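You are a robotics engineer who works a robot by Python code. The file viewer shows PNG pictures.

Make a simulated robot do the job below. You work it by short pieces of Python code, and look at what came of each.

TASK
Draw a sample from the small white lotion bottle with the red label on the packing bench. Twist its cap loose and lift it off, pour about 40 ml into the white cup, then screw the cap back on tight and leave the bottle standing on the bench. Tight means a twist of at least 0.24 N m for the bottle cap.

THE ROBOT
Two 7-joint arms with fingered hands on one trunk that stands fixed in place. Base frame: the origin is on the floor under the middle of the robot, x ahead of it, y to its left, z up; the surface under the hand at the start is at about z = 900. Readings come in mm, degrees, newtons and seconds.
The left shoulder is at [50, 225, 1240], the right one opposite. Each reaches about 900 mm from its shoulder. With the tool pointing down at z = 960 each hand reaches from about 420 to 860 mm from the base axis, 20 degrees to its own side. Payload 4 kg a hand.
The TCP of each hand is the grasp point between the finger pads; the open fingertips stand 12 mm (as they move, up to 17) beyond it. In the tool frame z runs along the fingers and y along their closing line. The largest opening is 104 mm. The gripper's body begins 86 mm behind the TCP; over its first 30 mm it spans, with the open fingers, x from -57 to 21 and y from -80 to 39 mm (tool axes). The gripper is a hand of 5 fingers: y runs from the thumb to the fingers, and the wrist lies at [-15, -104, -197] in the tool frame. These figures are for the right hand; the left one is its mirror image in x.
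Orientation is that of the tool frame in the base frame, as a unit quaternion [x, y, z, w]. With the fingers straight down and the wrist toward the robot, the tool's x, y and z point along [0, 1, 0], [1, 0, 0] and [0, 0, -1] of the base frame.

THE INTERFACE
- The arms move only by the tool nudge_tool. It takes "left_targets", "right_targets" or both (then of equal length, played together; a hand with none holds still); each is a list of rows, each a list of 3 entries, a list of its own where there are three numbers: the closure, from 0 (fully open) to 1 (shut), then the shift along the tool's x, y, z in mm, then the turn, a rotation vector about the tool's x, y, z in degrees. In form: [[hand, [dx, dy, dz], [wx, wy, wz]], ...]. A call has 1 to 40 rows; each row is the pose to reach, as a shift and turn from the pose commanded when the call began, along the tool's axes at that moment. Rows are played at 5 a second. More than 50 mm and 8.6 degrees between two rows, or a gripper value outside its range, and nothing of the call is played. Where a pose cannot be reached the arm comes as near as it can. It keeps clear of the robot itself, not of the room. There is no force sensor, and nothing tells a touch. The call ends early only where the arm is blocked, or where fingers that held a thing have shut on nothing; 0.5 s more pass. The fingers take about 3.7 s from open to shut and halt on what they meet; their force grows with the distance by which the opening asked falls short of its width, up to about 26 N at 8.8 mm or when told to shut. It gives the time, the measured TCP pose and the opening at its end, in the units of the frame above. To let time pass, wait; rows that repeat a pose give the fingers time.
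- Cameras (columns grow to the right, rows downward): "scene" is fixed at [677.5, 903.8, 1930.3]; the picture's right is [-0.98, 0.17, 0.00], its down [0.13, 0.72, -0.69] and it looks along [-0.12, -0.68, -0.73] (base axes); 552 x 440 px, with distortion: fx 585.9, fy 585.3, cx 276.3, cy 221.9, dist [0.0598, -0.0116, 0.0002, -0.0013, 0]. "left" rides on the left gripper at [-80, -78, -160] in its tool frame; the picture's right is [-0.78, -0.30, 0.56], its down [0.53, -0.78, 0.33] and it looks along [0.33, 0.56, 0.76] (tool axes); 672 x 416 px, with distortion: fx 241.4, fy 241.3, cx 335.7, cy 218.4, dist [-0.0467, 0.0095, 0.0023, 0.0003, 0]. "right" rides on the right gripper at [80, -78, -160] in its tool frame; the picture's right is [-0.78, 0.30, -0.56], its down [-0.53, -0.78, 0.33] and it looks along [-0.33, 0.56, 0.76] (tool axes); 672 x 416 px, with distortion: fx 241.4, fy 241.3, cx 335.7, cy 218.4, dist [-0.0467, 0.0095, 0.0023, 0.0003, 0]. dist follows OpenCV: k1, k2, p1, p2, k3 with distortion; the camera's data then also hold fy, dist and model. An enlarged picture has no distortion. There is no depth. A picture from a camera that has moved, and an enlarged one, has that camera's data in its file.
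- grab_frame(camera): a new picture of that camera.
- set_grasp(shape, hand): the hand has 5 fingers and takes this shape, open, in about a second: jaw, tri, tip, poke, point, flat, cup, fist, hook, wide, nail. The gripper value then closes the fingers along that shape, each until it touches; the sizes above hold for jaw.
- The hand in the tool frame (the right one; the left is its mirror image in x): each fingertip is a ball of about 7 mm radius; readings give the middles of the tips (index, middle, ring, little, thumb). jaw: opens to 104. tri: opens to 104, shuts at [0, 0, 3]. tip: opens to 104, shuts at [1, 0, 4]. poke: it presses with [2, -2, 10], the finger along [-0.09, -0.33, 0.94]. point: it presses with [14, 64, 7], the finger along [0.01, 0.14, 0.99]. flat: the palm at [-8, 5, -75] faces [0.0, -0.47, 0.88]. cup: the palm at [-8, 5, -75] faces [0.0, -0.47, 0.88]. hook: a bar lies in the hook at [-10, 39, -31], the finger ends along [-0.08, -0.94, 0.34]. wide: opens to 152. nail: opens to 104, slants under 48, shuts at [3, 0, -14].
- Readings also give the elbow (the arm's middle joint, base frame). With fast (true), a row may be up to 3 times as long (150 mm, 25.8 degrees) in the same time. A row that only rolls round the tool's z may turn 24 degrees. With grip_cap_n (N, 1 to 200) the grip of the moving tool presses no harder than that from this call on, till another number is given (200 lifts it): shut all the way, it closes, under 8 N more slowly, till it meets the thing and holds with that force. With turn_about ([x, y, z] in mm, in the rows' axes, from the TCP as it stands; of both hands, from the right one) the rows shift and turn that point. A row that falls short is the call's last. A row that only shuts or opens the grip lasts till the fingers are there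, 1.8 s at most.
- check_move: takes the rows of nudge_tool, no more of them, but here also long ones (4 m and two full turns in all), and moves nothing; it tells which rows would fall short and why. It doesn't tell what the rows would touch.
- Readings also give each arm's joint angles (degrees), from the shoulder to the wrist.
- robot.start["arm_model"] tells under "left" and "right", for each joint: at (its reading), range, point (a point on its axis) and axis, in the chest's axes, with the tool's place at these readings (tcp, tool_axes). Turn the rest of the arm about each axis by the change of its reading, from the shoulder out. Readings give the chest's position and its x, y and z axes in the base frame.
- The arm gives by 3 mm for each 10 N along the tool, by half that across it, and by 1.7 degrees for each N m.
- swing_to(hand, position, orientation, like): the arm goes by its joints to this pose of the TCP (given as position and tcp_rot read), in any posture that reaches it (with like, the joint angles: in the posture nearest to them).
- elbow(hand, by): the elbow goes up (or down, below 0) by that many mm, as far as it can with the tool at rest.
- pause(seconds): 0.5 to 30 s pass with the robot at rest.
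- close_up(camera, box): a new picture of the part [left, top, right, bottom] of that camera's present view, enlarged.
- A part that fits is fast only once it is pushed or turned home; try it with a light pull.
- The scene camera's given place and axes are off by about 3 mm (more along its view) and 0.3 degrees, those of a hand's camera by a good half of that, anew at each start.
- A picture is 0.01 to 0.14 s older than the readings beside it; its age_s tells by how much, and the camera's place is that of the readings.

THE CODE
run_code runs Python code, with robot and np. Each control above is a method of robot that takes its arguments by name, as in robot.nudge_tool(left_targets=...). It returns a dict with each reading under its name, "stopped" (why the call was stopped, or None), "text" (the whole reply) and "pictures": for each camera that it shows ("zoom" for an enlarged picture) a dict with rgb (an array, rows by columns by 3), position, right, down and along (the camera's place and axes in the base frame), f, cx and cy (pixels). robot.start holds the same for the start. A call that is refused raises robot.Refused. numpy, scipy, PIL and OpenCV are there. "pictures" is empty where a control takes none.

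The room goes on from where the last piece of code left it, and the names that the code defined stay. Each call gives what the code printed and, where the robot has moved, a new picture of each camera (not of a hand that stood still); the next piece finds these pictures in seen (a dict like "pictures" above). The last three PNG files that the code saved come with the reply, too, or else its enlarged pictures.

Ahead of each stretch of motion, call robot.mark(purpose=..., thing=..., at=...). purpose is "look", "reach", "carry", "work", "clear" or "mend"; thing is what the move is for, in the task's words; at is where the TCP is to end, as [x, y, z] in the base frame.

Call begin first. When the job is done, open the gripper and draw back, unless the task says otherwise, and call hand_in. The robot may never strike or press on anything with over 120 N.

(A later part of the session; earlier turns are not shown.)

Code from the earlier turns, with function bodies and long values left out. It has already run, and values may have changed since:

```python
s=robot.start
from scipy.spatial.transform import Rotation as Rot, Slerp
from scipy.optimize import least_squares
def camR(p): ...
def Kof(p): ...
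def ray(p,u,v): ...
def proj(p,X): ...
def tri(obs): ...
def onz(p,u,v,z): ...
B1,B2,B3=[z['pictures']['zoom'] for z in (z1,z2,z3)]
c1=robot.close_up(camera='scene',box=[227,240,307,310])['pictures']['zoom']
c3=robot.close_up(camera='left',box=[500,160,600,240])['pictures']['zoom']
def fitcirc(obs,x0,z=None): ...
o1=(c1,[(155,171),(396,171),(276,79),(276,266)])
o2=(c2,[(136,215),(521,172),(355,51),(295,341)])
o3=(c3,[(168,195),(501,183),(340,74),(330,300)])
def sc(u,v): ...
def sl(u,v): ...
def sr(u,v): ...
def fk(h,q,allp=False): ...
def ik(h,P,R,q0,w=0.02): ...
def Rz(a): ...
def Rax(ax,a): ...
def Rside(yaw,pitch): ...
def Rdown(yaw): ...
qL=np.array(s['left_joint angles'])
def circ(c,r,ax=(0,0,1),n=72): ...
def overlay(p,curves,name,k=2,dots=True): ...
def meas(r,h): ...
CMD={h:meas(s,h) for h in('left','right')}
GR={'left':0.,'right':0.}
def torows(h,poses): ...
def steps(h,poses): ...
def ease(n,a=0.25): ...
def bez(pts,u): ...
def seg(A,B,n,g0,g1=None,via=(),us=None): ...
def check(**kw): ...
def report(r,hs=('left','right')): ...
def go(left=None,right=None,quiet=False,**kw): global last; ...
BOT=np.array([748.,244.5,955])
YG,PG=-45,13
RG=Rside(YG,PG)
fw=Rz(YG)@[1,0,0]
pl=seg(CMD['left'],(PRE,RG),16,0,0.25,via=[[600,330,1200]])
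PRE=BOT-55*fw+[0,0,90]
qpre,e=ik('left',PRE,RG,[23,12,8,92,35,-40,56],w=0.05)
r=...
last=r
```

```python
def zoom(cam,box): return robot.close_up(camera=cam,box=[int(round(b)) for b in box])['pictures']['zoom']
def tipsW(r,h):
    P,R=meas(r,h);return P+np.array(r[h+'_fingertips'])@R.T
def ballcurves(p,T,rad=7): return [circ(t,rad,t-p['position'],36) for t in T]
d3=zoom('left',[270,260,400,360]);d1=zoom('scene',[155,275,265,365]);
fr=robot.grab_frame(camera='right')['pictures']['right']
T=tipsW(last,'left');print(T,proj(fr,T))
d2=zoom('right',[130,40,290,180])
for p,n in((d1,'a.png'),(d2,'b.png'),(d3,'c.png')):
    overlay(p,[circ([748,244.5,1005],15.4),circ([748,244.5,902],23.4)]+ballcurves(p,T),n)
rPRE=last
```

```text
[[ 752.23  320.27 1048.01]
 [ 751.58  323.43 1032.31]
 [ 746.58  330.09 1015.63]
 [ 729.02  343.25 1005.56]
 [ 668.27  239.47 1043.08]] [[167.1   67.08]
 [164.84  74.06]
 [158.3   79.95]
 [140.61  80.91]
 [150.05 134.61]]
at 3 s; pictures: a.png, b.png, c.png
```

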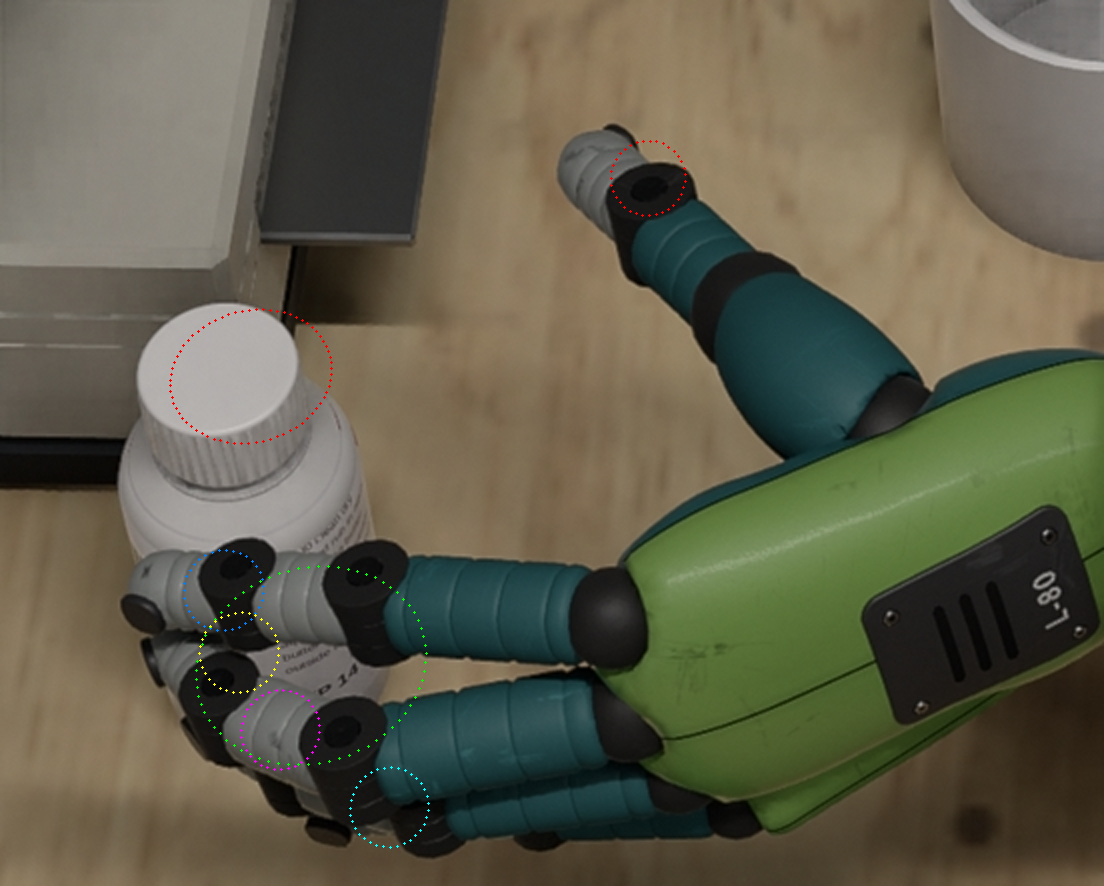

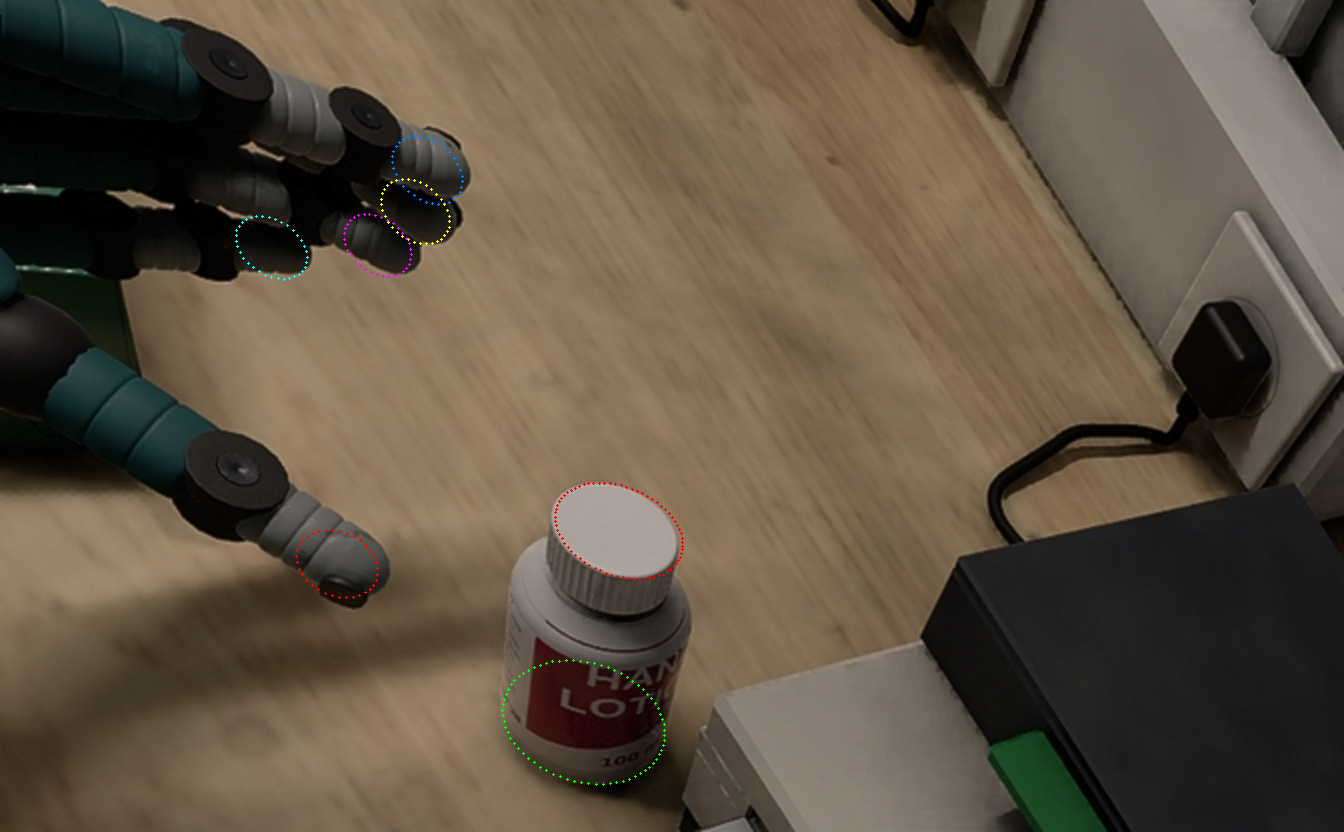

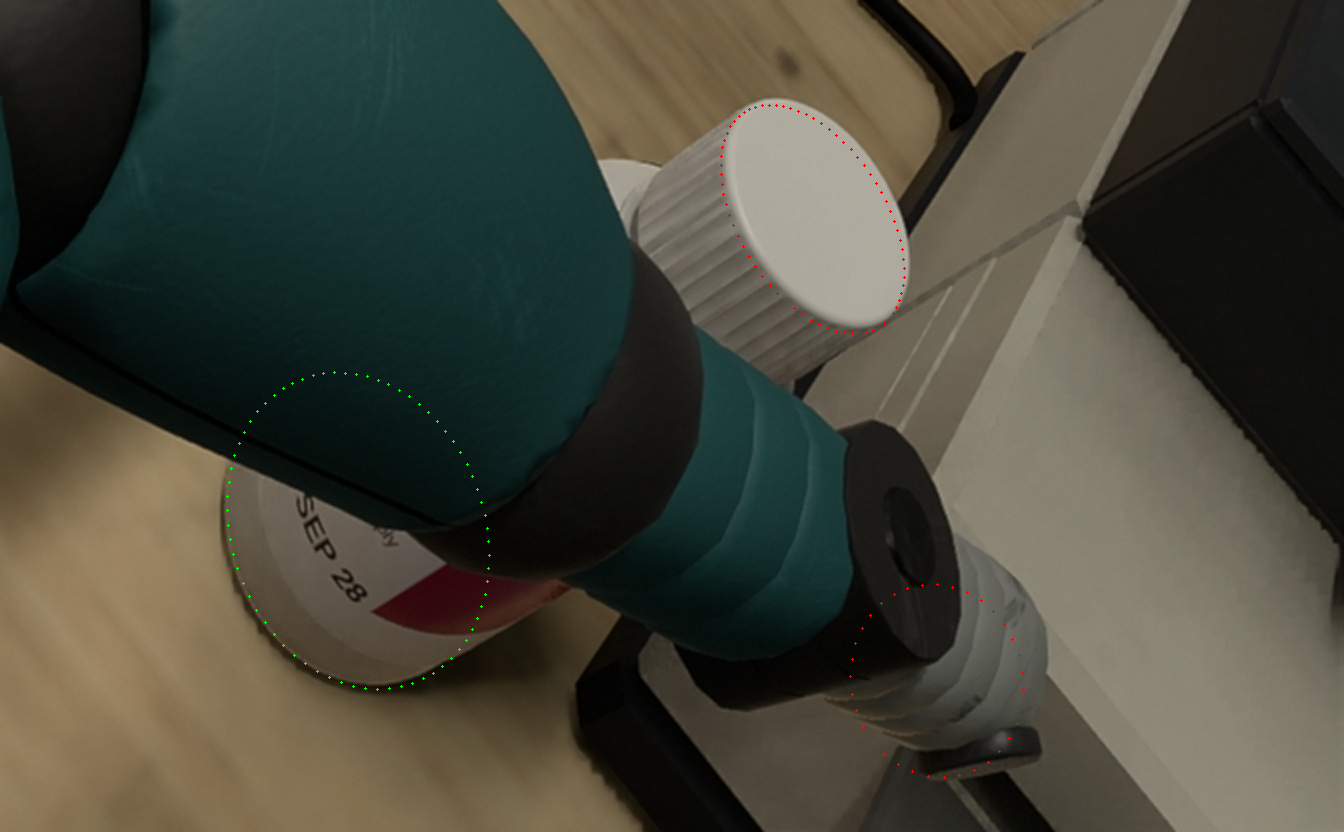

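```python
GP=np.array([748.3,244.7,952.5])+2*fw+[0.2,0.6,1.5]
pl=seg(CMD['left'],(GP,RG),9,0.1,0.3,via=[GP-30*fw+[0,0,15]])
pl=[(P,R,min(0.3,0.06*(i+1))) for i,(P,R,g) in enumerate(pl)]
print(steps('left',pl));r=check(left=pl)
```

```text
[18.4  0. ]
every row is in reach
left fingertips at the last pose, as now bent (base frame): [[794.0, 282.0, 959.0], [793.0, 285.0, 942.0], [788.0, 291.0, 927.0], [770.0, 304.0, 916.0], [710.0, 201.0, 954.0]]
at 3 s; pictures: scene
```

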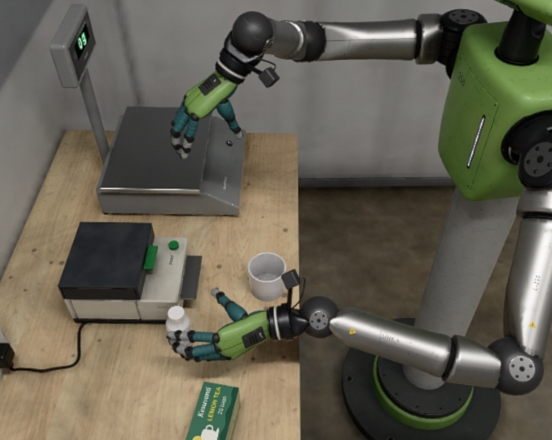

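```python
r=go(left=pl)
T=tipsW(last,'left');print(T)
d3=zoom('left',[270,190,420,330]);d1=zoom('scene',[145,290,245,380]);d2=zoom('right',[140,85,250,185])
for p,n in((d1,'a.png'),(d2,'b.png'),(d3,'c.png')):
    overlay(p,[circ([748,244.5,1005],15.4),circ([748,244.5,902],23.4)]+ballcurves(p,T),n)
```

```text
t 5.2 stopped None
left [751.  243.9 953.4] dP [ 1.09  0.01 -0.6 ] dR [-0.09  0.05 -0.02] gap 73.3
   q [30.7, 31.4, -31.1, 76.8, -0.4, -16.3, 123.7] elbow [221.1, 401.5, 985.6]
   tips [[-5.3, 42.7, 4.3], [11.1, 43.6, 4.2], [26.7, 44.1, 0.4], [41.2, 44.7, -14.2], [0.1, -43.9, 2.6]]
[[785.01 270.29 957.53]
 [782.96 273.57 941.56]
 [778.2  279.01 927.21]
 [766.25 291.78 916.36]
 [721.72 211.09 952.8 ]]
at 5 s; pictures: scene, left, a.png, b.png, c.png
```

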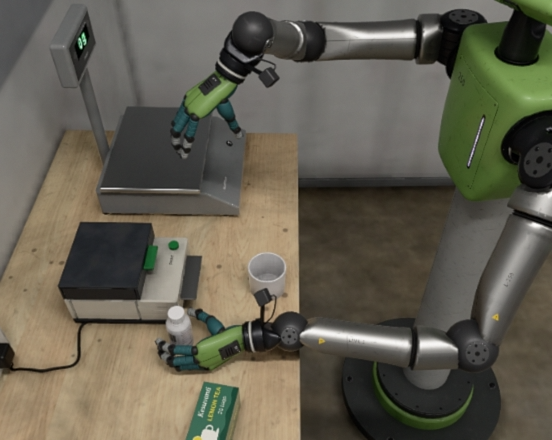

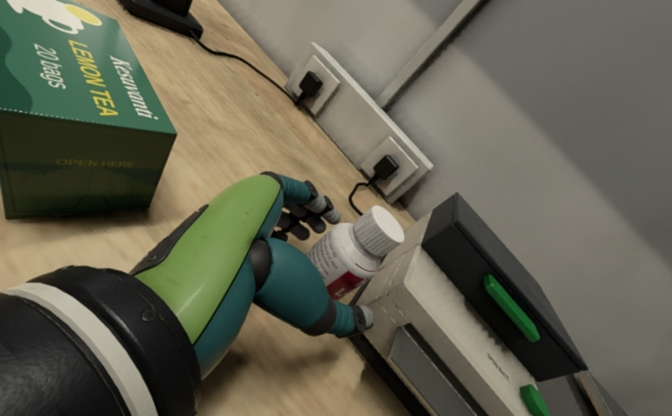

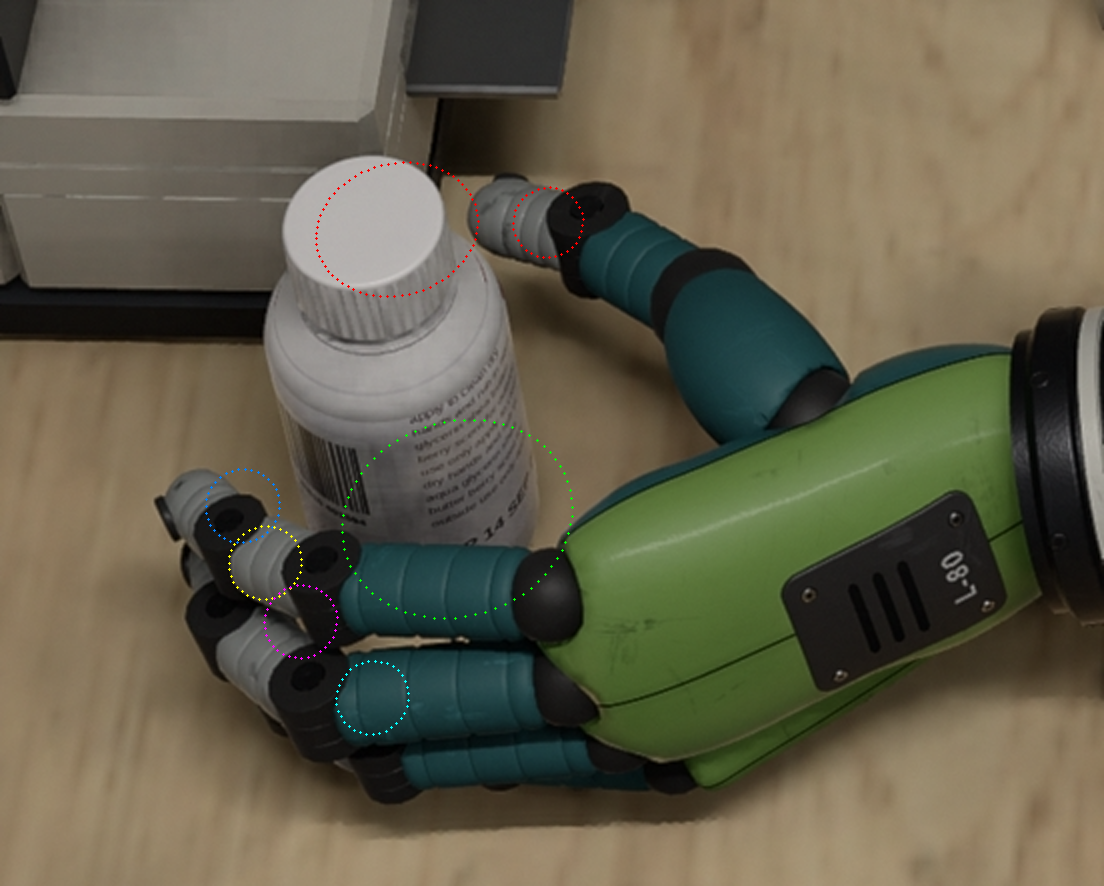

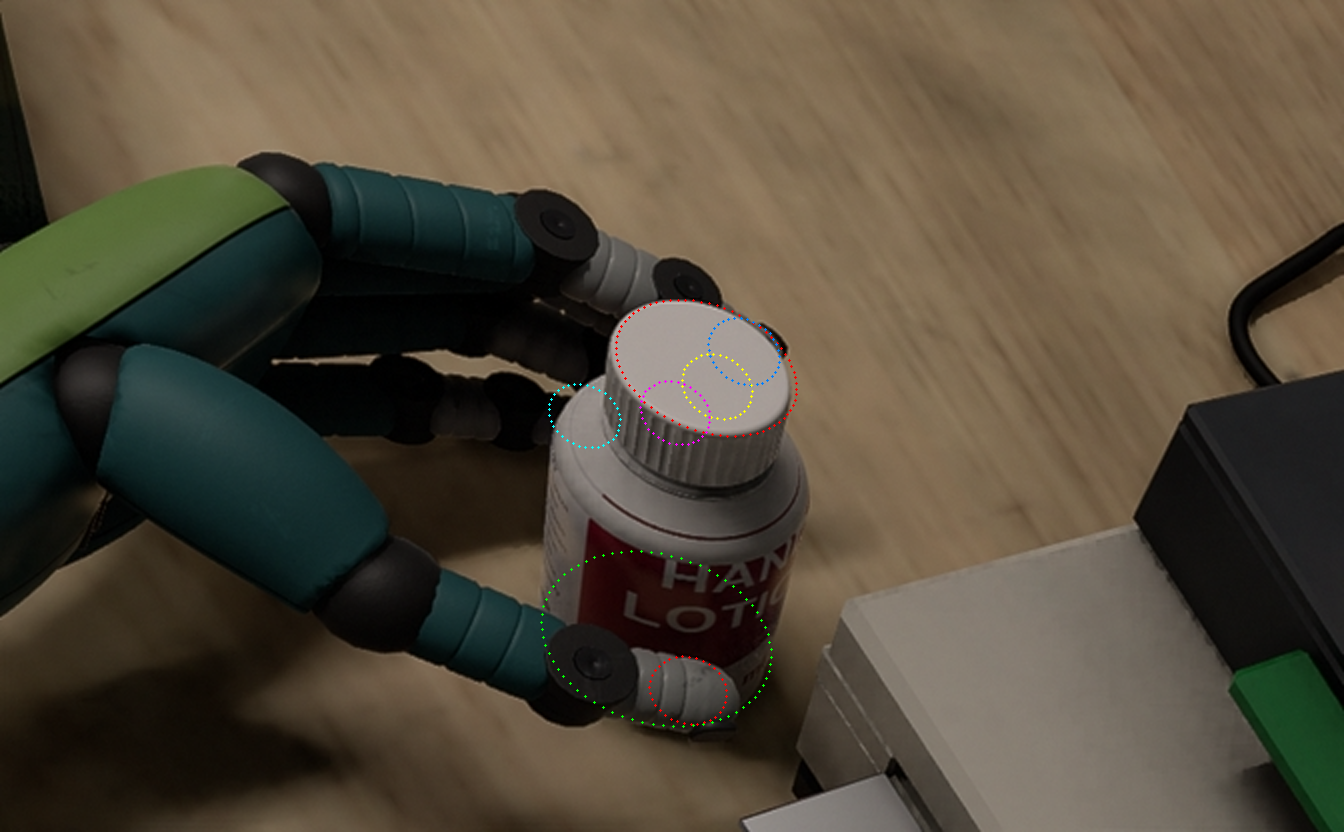

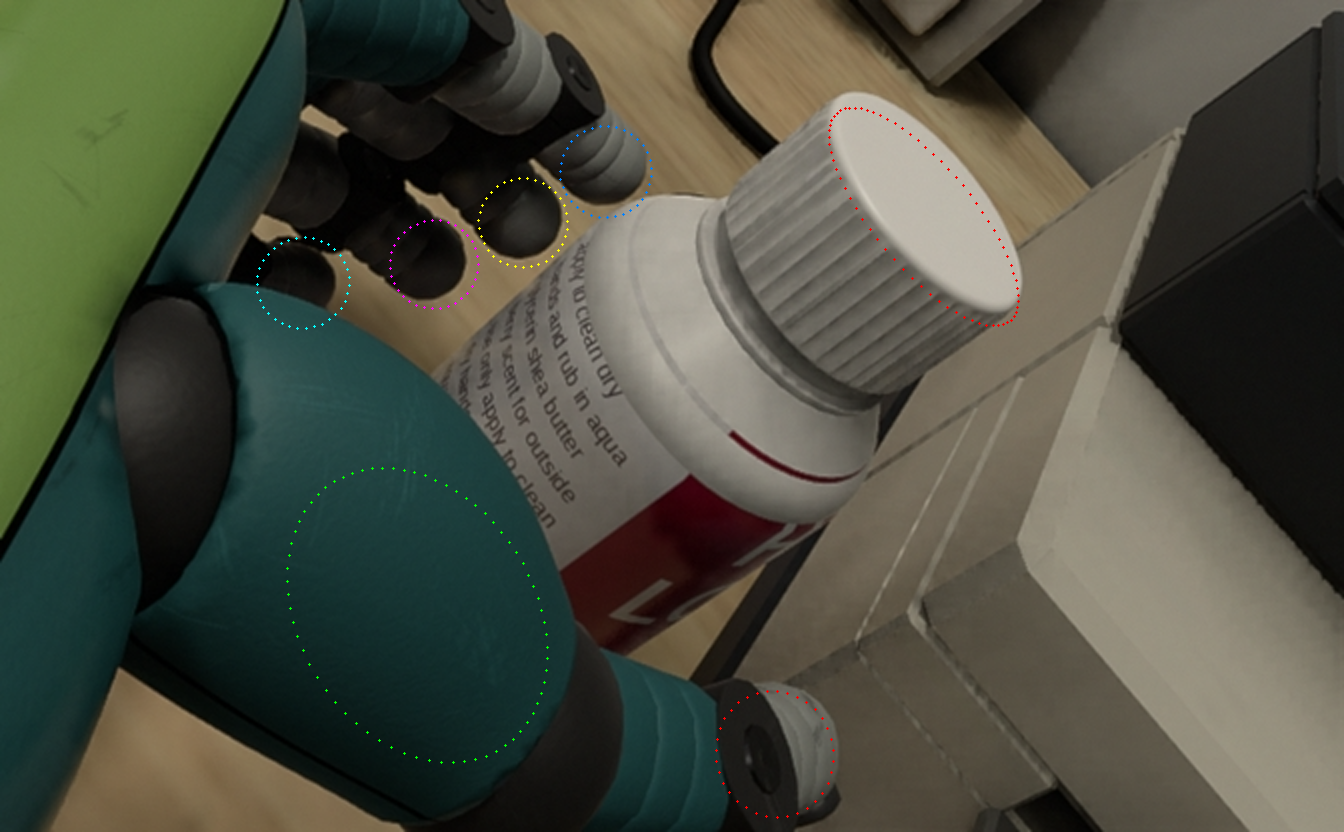

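```python
e1,e2,e3=d1,d2,d3;rOPEN=last
r=go(left=[(GP,RG,1.0)])
T=tipsW(last,'left');print(T)
d3=zoom('left',[270,190,420,330]);d1=zoom('scene',[145,290,245,380]);d2=zoom('right',[140,85,250,185])
for p,n in((d1,'a.png'),(d2,'b.png'),(d3,'c.png')):
    overlay(p,[circ([748,244.5,1005],15.4),circ([748,244.5,902],23.4)]+ballcurves(p,T),n)
```

```text
t 7.3 stopped None
left [750.9 244.  953.6] dP [ 0.99  0.11 -0.4 ] dR [-0.03  0.02 -0.1 ] gap 33.7
   q [30.7, 31.4, -31.1, 76.9, -0.4, -16.4, 123.7] elbow [219.5, 397.1, 988.8]
   tips [[-6.1, 23.1, 3.4], [11.0, 24.3, 4.1], [27.4, 23.6, -0.1], [43.5, 20.1, -11.5], [-1.8, -25.7, 1.9]]
[[770.57 256.99 958.77]
 [769.18 260.07 941.95]
 [763.19 265.08 926.91]
 [750.31 273.04 913.79]
 [734.29 224.26 954.94]]
at 7 s; pictures: scene, left, a.png, b.png, c.png
```

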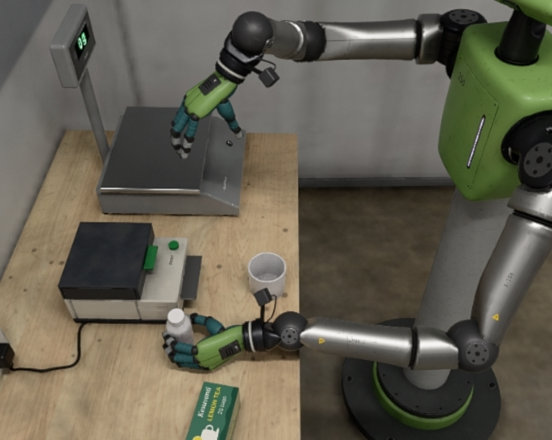

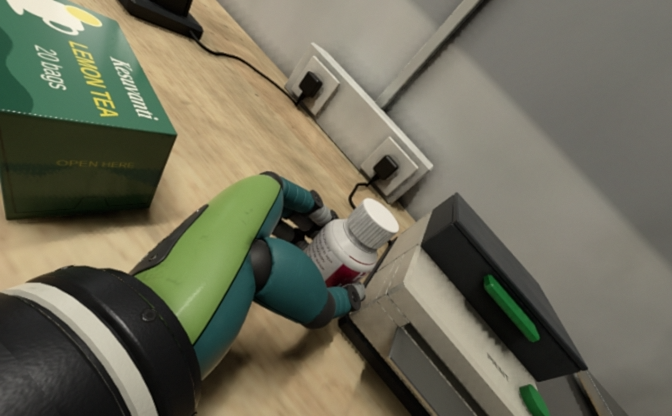

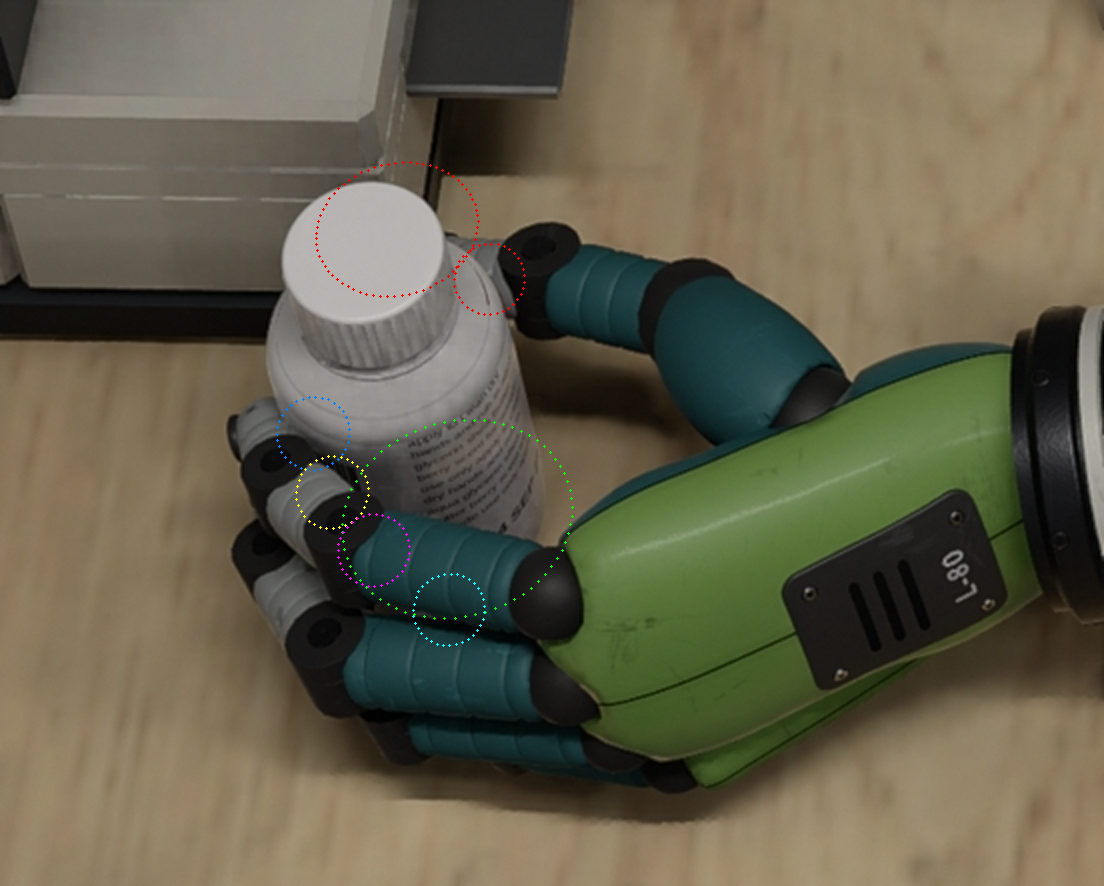

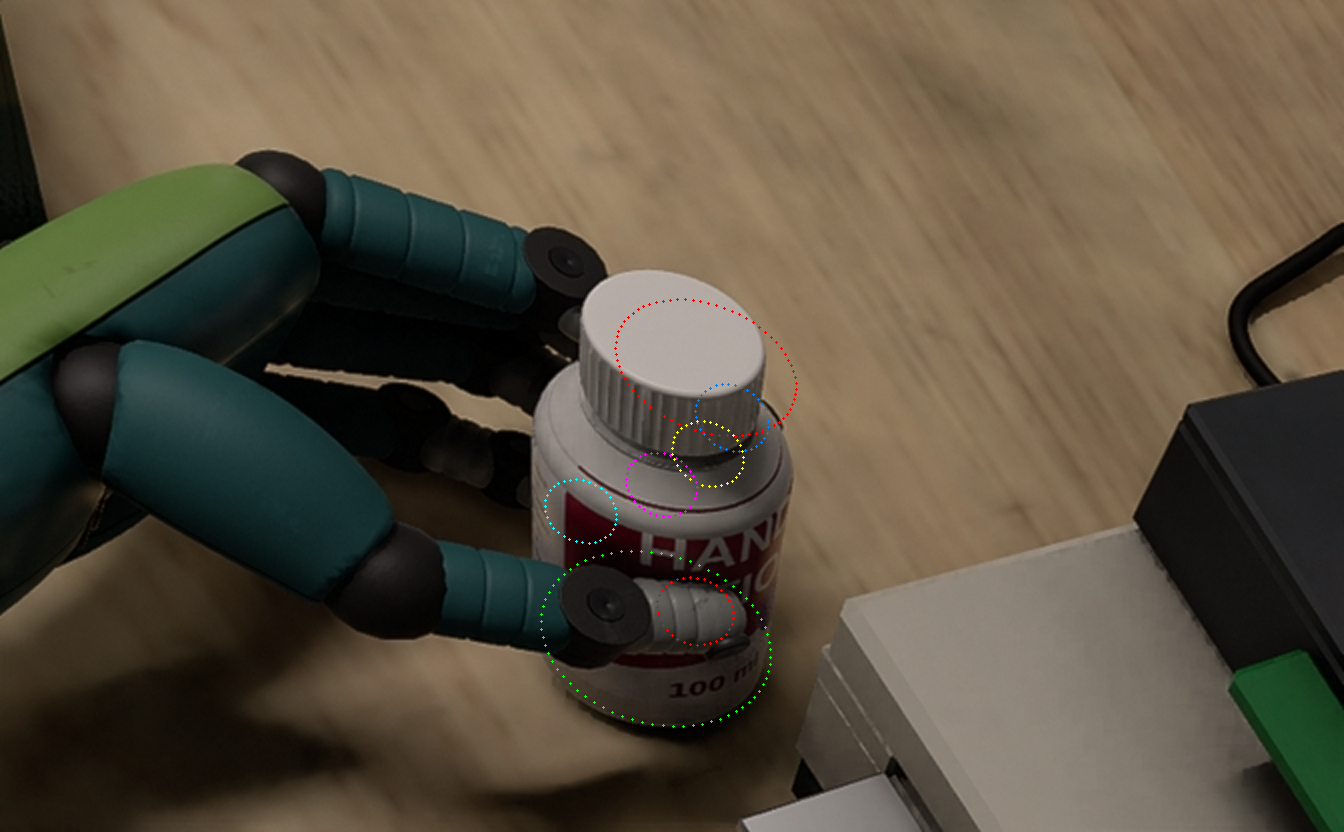

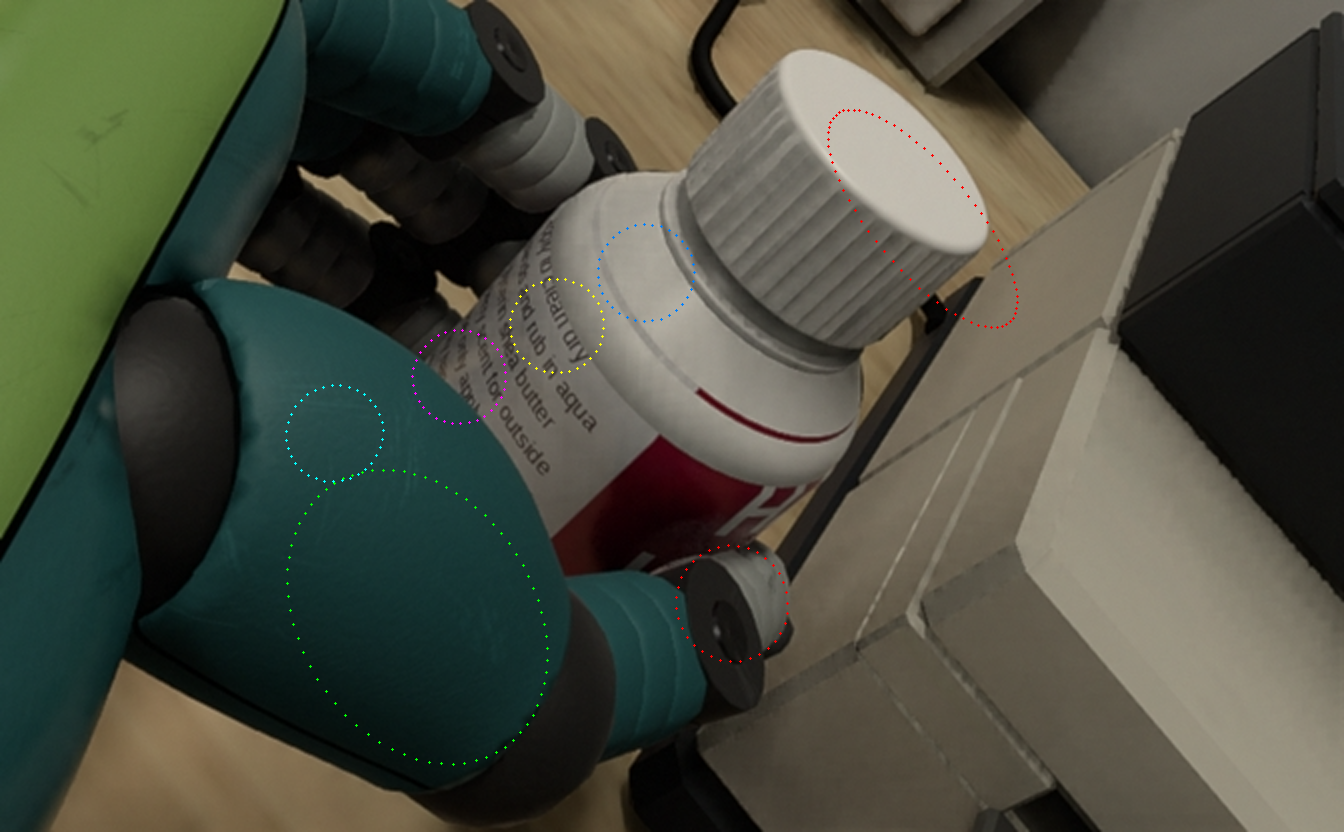

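```python
rGRIP=last
CAL={'scene':np.zeros(6),'left':np.zeros(6),'right':np.zeros(6)}
def cal(p,cam,c=None):
    c=CAL[cam] if c is None else c
    R=camR(p);q=dict(p);q['position']=np.array(p['position'])+R.T@c[:3]
    R2=Rot.from_rotvec(np.radians(c[3:])).as_matrix()@R
    q['right'],q['down'],q['along']=R2;return q
def h2(u,v): return ((u+.5)/2-.5,(v+.5)/2-.5)
# point tracks: name -> [(cam,pic,u,v)]
TR={'cap':[('scene',B1,250,143),('right',B2,351,111),('left',B3,291.5,134.5),('left',e3,*h2(925,203))],
 'k1':[('scene',c1,387,348),('left',c3,242,365)],'k2':[('scene',c1,270,432),('left',c3,105,276)],
 'redTL':[('right',e2,*h2(590,521)),('left',e3,*h2(692,474)),('left',B3,*h2(662,485))],
 'redEnd':[('right',e2,*h2(603,496)),('left',e3,*h2(731,432)),('left',B3,*h2(650,455))],
 'tray':[('scene',B1,*h2(749,124)),('left',B3,*h2(1096,458))],
 'thumbIP':[('scene',e1,*h2(587,206)),('right',e2,*h2(593,661)),('left',e3,*h2(762,757))],
 'idxDIP':[('scene',e1,*h2(230,519)),('right',e2,*h2(687,286)),('left',e3,*h2(575,72))],
 'idxPIP':[('scene',d1,*h2(348,512)),('right',d2,*h2(566,261)),('left',d3,*h2(507,46))],
}
def BA(extra=None):
    names=list(TR);X0=[tri([(p,u,v) for c,p,u,v in TR[n]])[0] for n in names]
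    cams=['scene','left','right'];T0=tipsW(rOPEN,'left')
    def f(x):
        C={c:x[6*i:6*i+6] for i,c in enumerate(cams)};res=[]
        res+=list(C['scene']/[3,3,5,.3,.3,.3])+list(C['left']/[1.7,1.7,2.5,.17,.17,.17])+list(C['right']/[1.7,1.7,2.5,.17,.17,.17])
        cup=x[18:22]
        for c,(p,pts) in(('scene',o1),('right',o2),('left',o3)):
            q=cal(p,c,C[c]);res+=[(np.linalg.norm(onz(q,u,v,cup[2])[:2]-cup[:2])-cup[3])/.7 for u,v in pts]
        def pr(c,p,u,v,X,sg):
            o,r=ray(cal(p,c,C[c]),u,v);d=X-o;return list((d-r*(r@d))/sg)
        for i,n in enumerate(names):
            for c,p,u,v in TR[n]: res+=pr(c,p,u,v,x[22+3*i:25+3*i],.5)
        for t,uv in zip(T0[:3],[(603,163),(521,218),(425,258)]): res+=pr('left',e3,*h2(*uv),t,1.)
        for c,p,u,v,X,sg in (extra or []): res+=pr(c,p,u,v,X,sg)
        return np.array(res)
    r=least_squares(f,np.r_[np.zeros(18),557,137,970,40,np.ravel(X0)],loss='soft_l1')
    for i,c in enumerate(cams): CAL[c]=r.x[6*i:6*i+6];print(c,CAL[c])
    print('cup',r.x[18:22],'rms',np.sqrt(np.mean(r.fun[18:]**2)),'max',np.abs(r.fun[18:]).max())
    PT={n:r.x[22+3*i:25+3*i] for i,n in enumerate(names)};print(PT);return PT,r.x[18:22]
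PT,CUP=BA()
def tric(obs): return tri([(cal(p,c),u,v) for c,p,u,v in obs])
# bottle motion on closing
def oncyl(p,u,v,c,rad):
    o,r=ray(p,u,v);a=r[:2]@r[:2];b=2*r[:2]@(o[:2]-c[:2]);cc=(o[:2]-c[:2])@(o[:2]-c[:2])-rad**2
    return o+r*(-b-np.sqrt(b*b-4*a*cc))/2/a
X4=oncyl(cal(e1,'scene'),*h2(490,543),PT['cap'],23.5)
mv=[('scene',e1,d1,PT['cap'],(364,223),(364,251)),('scene',e1,d1,X4,(490,543),(496,528)),('right',e2,d2,PT['cap'],(698,369),(673,333)),('right',e2,d2,PT['redTL'],(590,521),(566,492)),('right',e2,d2,PT['redEnd'],(603,496),(579,467)),('left',e3,d3,PT['cap'],(925,203),(884,152)),('left',e3,d3,PT['redTL'],(692,474),(660,436)),('left',e3,d3,PT['redEnd'],(731,432),(699,391))]
c0=np.r_[PT['cap'][:2],953]
def f(x):
    R=Rot.from_rotvec(np.radians(x[3:])).as_matrix()
    return np.ravel([(proj(cal(b,c),c0+x[:3]+R@(X-c0))-proj(cal(a,c),X))[0]-(np.array(u1)-u0)/2 for c,a,b,X,u0,u1 in mv])
rr=least_squares(f,np.zeros(6));print(rr.x,rr.fun)
```

```text
scene [ 1.55  0.41  0.54  0.05 -0.29  0.02]
left [ 0.35  0.77  1.7   0.05 -0.08 -0.02]
right [-0.03 -0.57 -1.02 -0.03  0.05 -0.03]
cup [555.5  138.04 970.13  39.8 ] rms 0.2910620826158976 max 1.1797143285726719
{'cap': array([ 746.38,  245.35, 1006.03]), 'k1': array([522.03, 165.73, 900.62]), 'k2': array([567.24, 194.36, 902.6 ]), 'redTL': array([723.06, 243.57, 973.03]), 'redEnd': array([725.7 , 243.98, 979.  ]), 'tray': array([709.7 , 183.06, 953.01]), 'thumbIP': array([705.61, 220.84, 966.22]), 'idxDIP': array([778.77, 283.16, 969.34]), 'idxPIP': array([755.99, 291.39, 978.  ])}
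[-1.92 -0.01  1.34 -8.22  2.23 -7.19] [-0.68  1.09 -0.79  0.49 -0.23  0.91 -1.02  0.97 -1.31 -0.21 -0.35  0.63  1.81 -0.03  0.11 -0.78]
at 7 s; pictures: none, as the robot has not moved
```

```python
HOME=np.r_[PT['cap'][:2],PT['cap'][2]]   # cap top when standing
Rb=Rot.from_rotvec(np.radians(rr.x[3:])).as_matrix();Pb=c0+rr.x[:3]+Rb@(PT['cap']-c0)
Pm,Rm=meas(rGRIP,'left')
HB=(Rm.T@(Pb-Pm),Rm.T@Rb)   # bottle frame (origin cap top) in the left tool frame
print(HB)
def left_for(P,R):
    Rh=R@HB[1].T;return P-Rh@HB[0],Rh
WORK=np.array([565,50,1105.])
LW=left_for(WORK,Rz(-30));print(LW)
up=(CMD['left'][0]+[-2,2,22],RG)
pl=seg(CMD['left'],up,2,1,us=[.35,1])+seg(up,LW,13,1,via=[up[0]+[-10,10,90],LW[0]+[60,70,10]],us=ease(15)[2:]-ease(15)[1]*(1-ease(15)[2:])/(1-ease(15)[1]))
print(steps('left',pl));print(np.array([p[0] for p in pl]))
for y0,y1 in((-40,150),):
    HOV=(WORK+[0,0,40],Rdown(y0))
    pr=[(*CMD['right'],0)]*5+seg(CMD['right'],HOV,10,0,.4)
    print(steps('right',pr))
    ex=[(WORK+[0,0,-6],Rdown(y),.4) for y in np.linspace(y0,y1,14)]
    r=check(left=pl+[pl[-1]]*len(ex),right=pr+ex)
```

```text
(array([-49.81,   3.4 , -20.7 ]), array([[-0.15,  0.28, -0.95],
       [ 0.61,  0.78,  0.13],
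       [ 0.78, -0.56, -0.29]]))
(array([ 570.48,   46.35, 1051.35]), array([[ 0.01,  0.92,  0.39],
       [ 0.32,  0.37, -0.87],
       [-0.95,  0.13, -0.29]]))
[31.   2.1]
[[ 749.21  244.59  961.7 ]
 [ 747.91  245.89  976.  ]
 [ 744.35  245.83  993.82]
 [ 736.4   240.25 1012.  ]
 [ 725.05  229.43 1026.51]
 [ 710.89  214.25 1037.71]
 [ 694.47  195.57 1045.93]
 [ 676.39  174.26 1051.55]
 [ 657.21  151.21 1054.92]
 [ 637.52  127.27 1056.4 ]
 [ 617.89  103.32 1056.33]
 [ 598.89   80.24 1055.07]
 [ 584.25   62.63 1053.42]
 [ 575.01   51.66 1052.08]
 [ 570.48   46.35 1051.35]]
[13.  7.]
every row is in reach
left fingertips at the last pose, as now bent (base frame): [[593.0, 49.0, 1059.0], [594.0, 55.0, 1043.0], [593.0, 64.0, 1028.0], [585.0, 78.0, 1017.0], [547.0, 34.0, 1049.0]]
right fingertips at the last pose, as now bent (base frame): [[511.0, 74.0, 1096.0], [519.0, 89.0, 1095.0], [527.0, 104.0, 1099.0], [537.0, 116.0, 1118.0], [615.0, 21.0, 1097.0]]
at 7 s; pictures: scene
```

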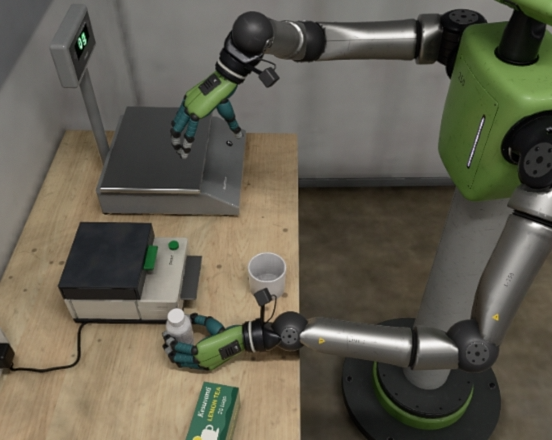

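```python
robot.mark(purpose='reach',thing='bottle cap',at=HOV[0].tolist())
r=robot.set_grasp(shape='tri',hand='right');print(r['right_fingertips'],r['t'])
pl=seg(CMD['left'],up,2,1,us=[.35,1])+seg(up,LW,13,1,via=[up[0]+[-30,25,100],LW[0]+[50,75,10]],us=ease(15)[2:]-ease(15)[1]*(1-ease(15)[2:])/(1-ease(15)[1]))
HOV=(WORK+[0,0,30],Rdown(-40))
pr=[(*CMD['right'],0)]*4+seg(CMD['right'],HOV,11,0,.45,via=[HOV[0]+[10,-10,45]])
print(steps('left',pl),steps('right',pr))
robot.mark(purpose='carry',thing='lotion bottle',at=LW[0].tolist())
r=go(left=pl,right=pr)
def around(cam,X,w,h):
    p=robot.grab_frame(camera=cam)['pictures'][cam];u,v=proj(cal(p,cam),X)[0];H,W=p['rgb'].shape[:2]
    u=np.clip(u,w/2,W-w/2);v=np.clip(v,h/2,H-h/2)
    return zoom(cam,[u-w/2,v-h/2,u+w/2,v+h/2])
def bottle_now(r=None):
    P,R=meas(r or last,'left');return P+R@HB[0],R@HB[1]
def bcurves(P,R): return [circ(P+R[:,2]*z,rad,R[:,2]) for z,rad in((0,15.4),(-17,15.6),(-33,23.4),(-102,23.4))]
def shots(dz=-20,big=1):
    P,R=bottle_now();X=P+R[:,2]*dz
    return {'scene':around('scene',X,92*big,74*big),'right':around('right',X,150*big,100*big),'left':around('left',X,200*big,125*big)}
def show(Z,tips=True):
    P,R=bottle_now()
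    for (c,p),n in zip(Z.items(),'abc'):
        q=cal(p,c);overlay(q,bcurves(P,R)+(ballcurves(q,tipsW(last,'right'),6.5) if tips else []),n+'.png')
Z1=shots();show(Z1);rH=last
```

```text
[[8.4, 57.7, 3.0], [-8.5, 59.0, 3.8], [-25.6, -7.6, -52.9], [-35.7, -8.8, -54.3], [-0.6, -58.7, 2.5]] 8.2
[31.   2.1] [15.6  6.3]
t 11.6 stopped None
left [ 570.7   45.7 1051.1] dP [ 0.22 -0.65 -0.25] dR [-0.19  0.06 -0.07] gap 31.8
   q [29.5, 39.8, -45.9, 118.0, 1.5, -35.0, 121.0] elbow [199.2, 436.1, 1003.4]
   tips [[-6.1, 21.8, 4.1], [11.0, 24.3, 4.1], [26.8, 25.1, -0.6], [41.8, 19.1, -11.8], [-0.3, -27.2, 3.7]]
right [ 564.2   49.3 1136.6] dP [-0.8 -0.7  1.6] dR [ 0.21  0.1  -0.2 ] gap 57.1
   q [104.4, 1.4, -92.5, 80.0, 71.1, -107.0, 113.3] elbow [388.1, -215.5, 1323.6]
   tips [[8.3, 34.7, 4.4], [-8.7, 36.0, 3.7], [-24.9, -6.8, -55.3], [-37.0, -7.8, -62.3], [0.2, -36.2, 3.0]]
at 12 s; pictures: scene, right, left, a.png, b.png, c.png
```

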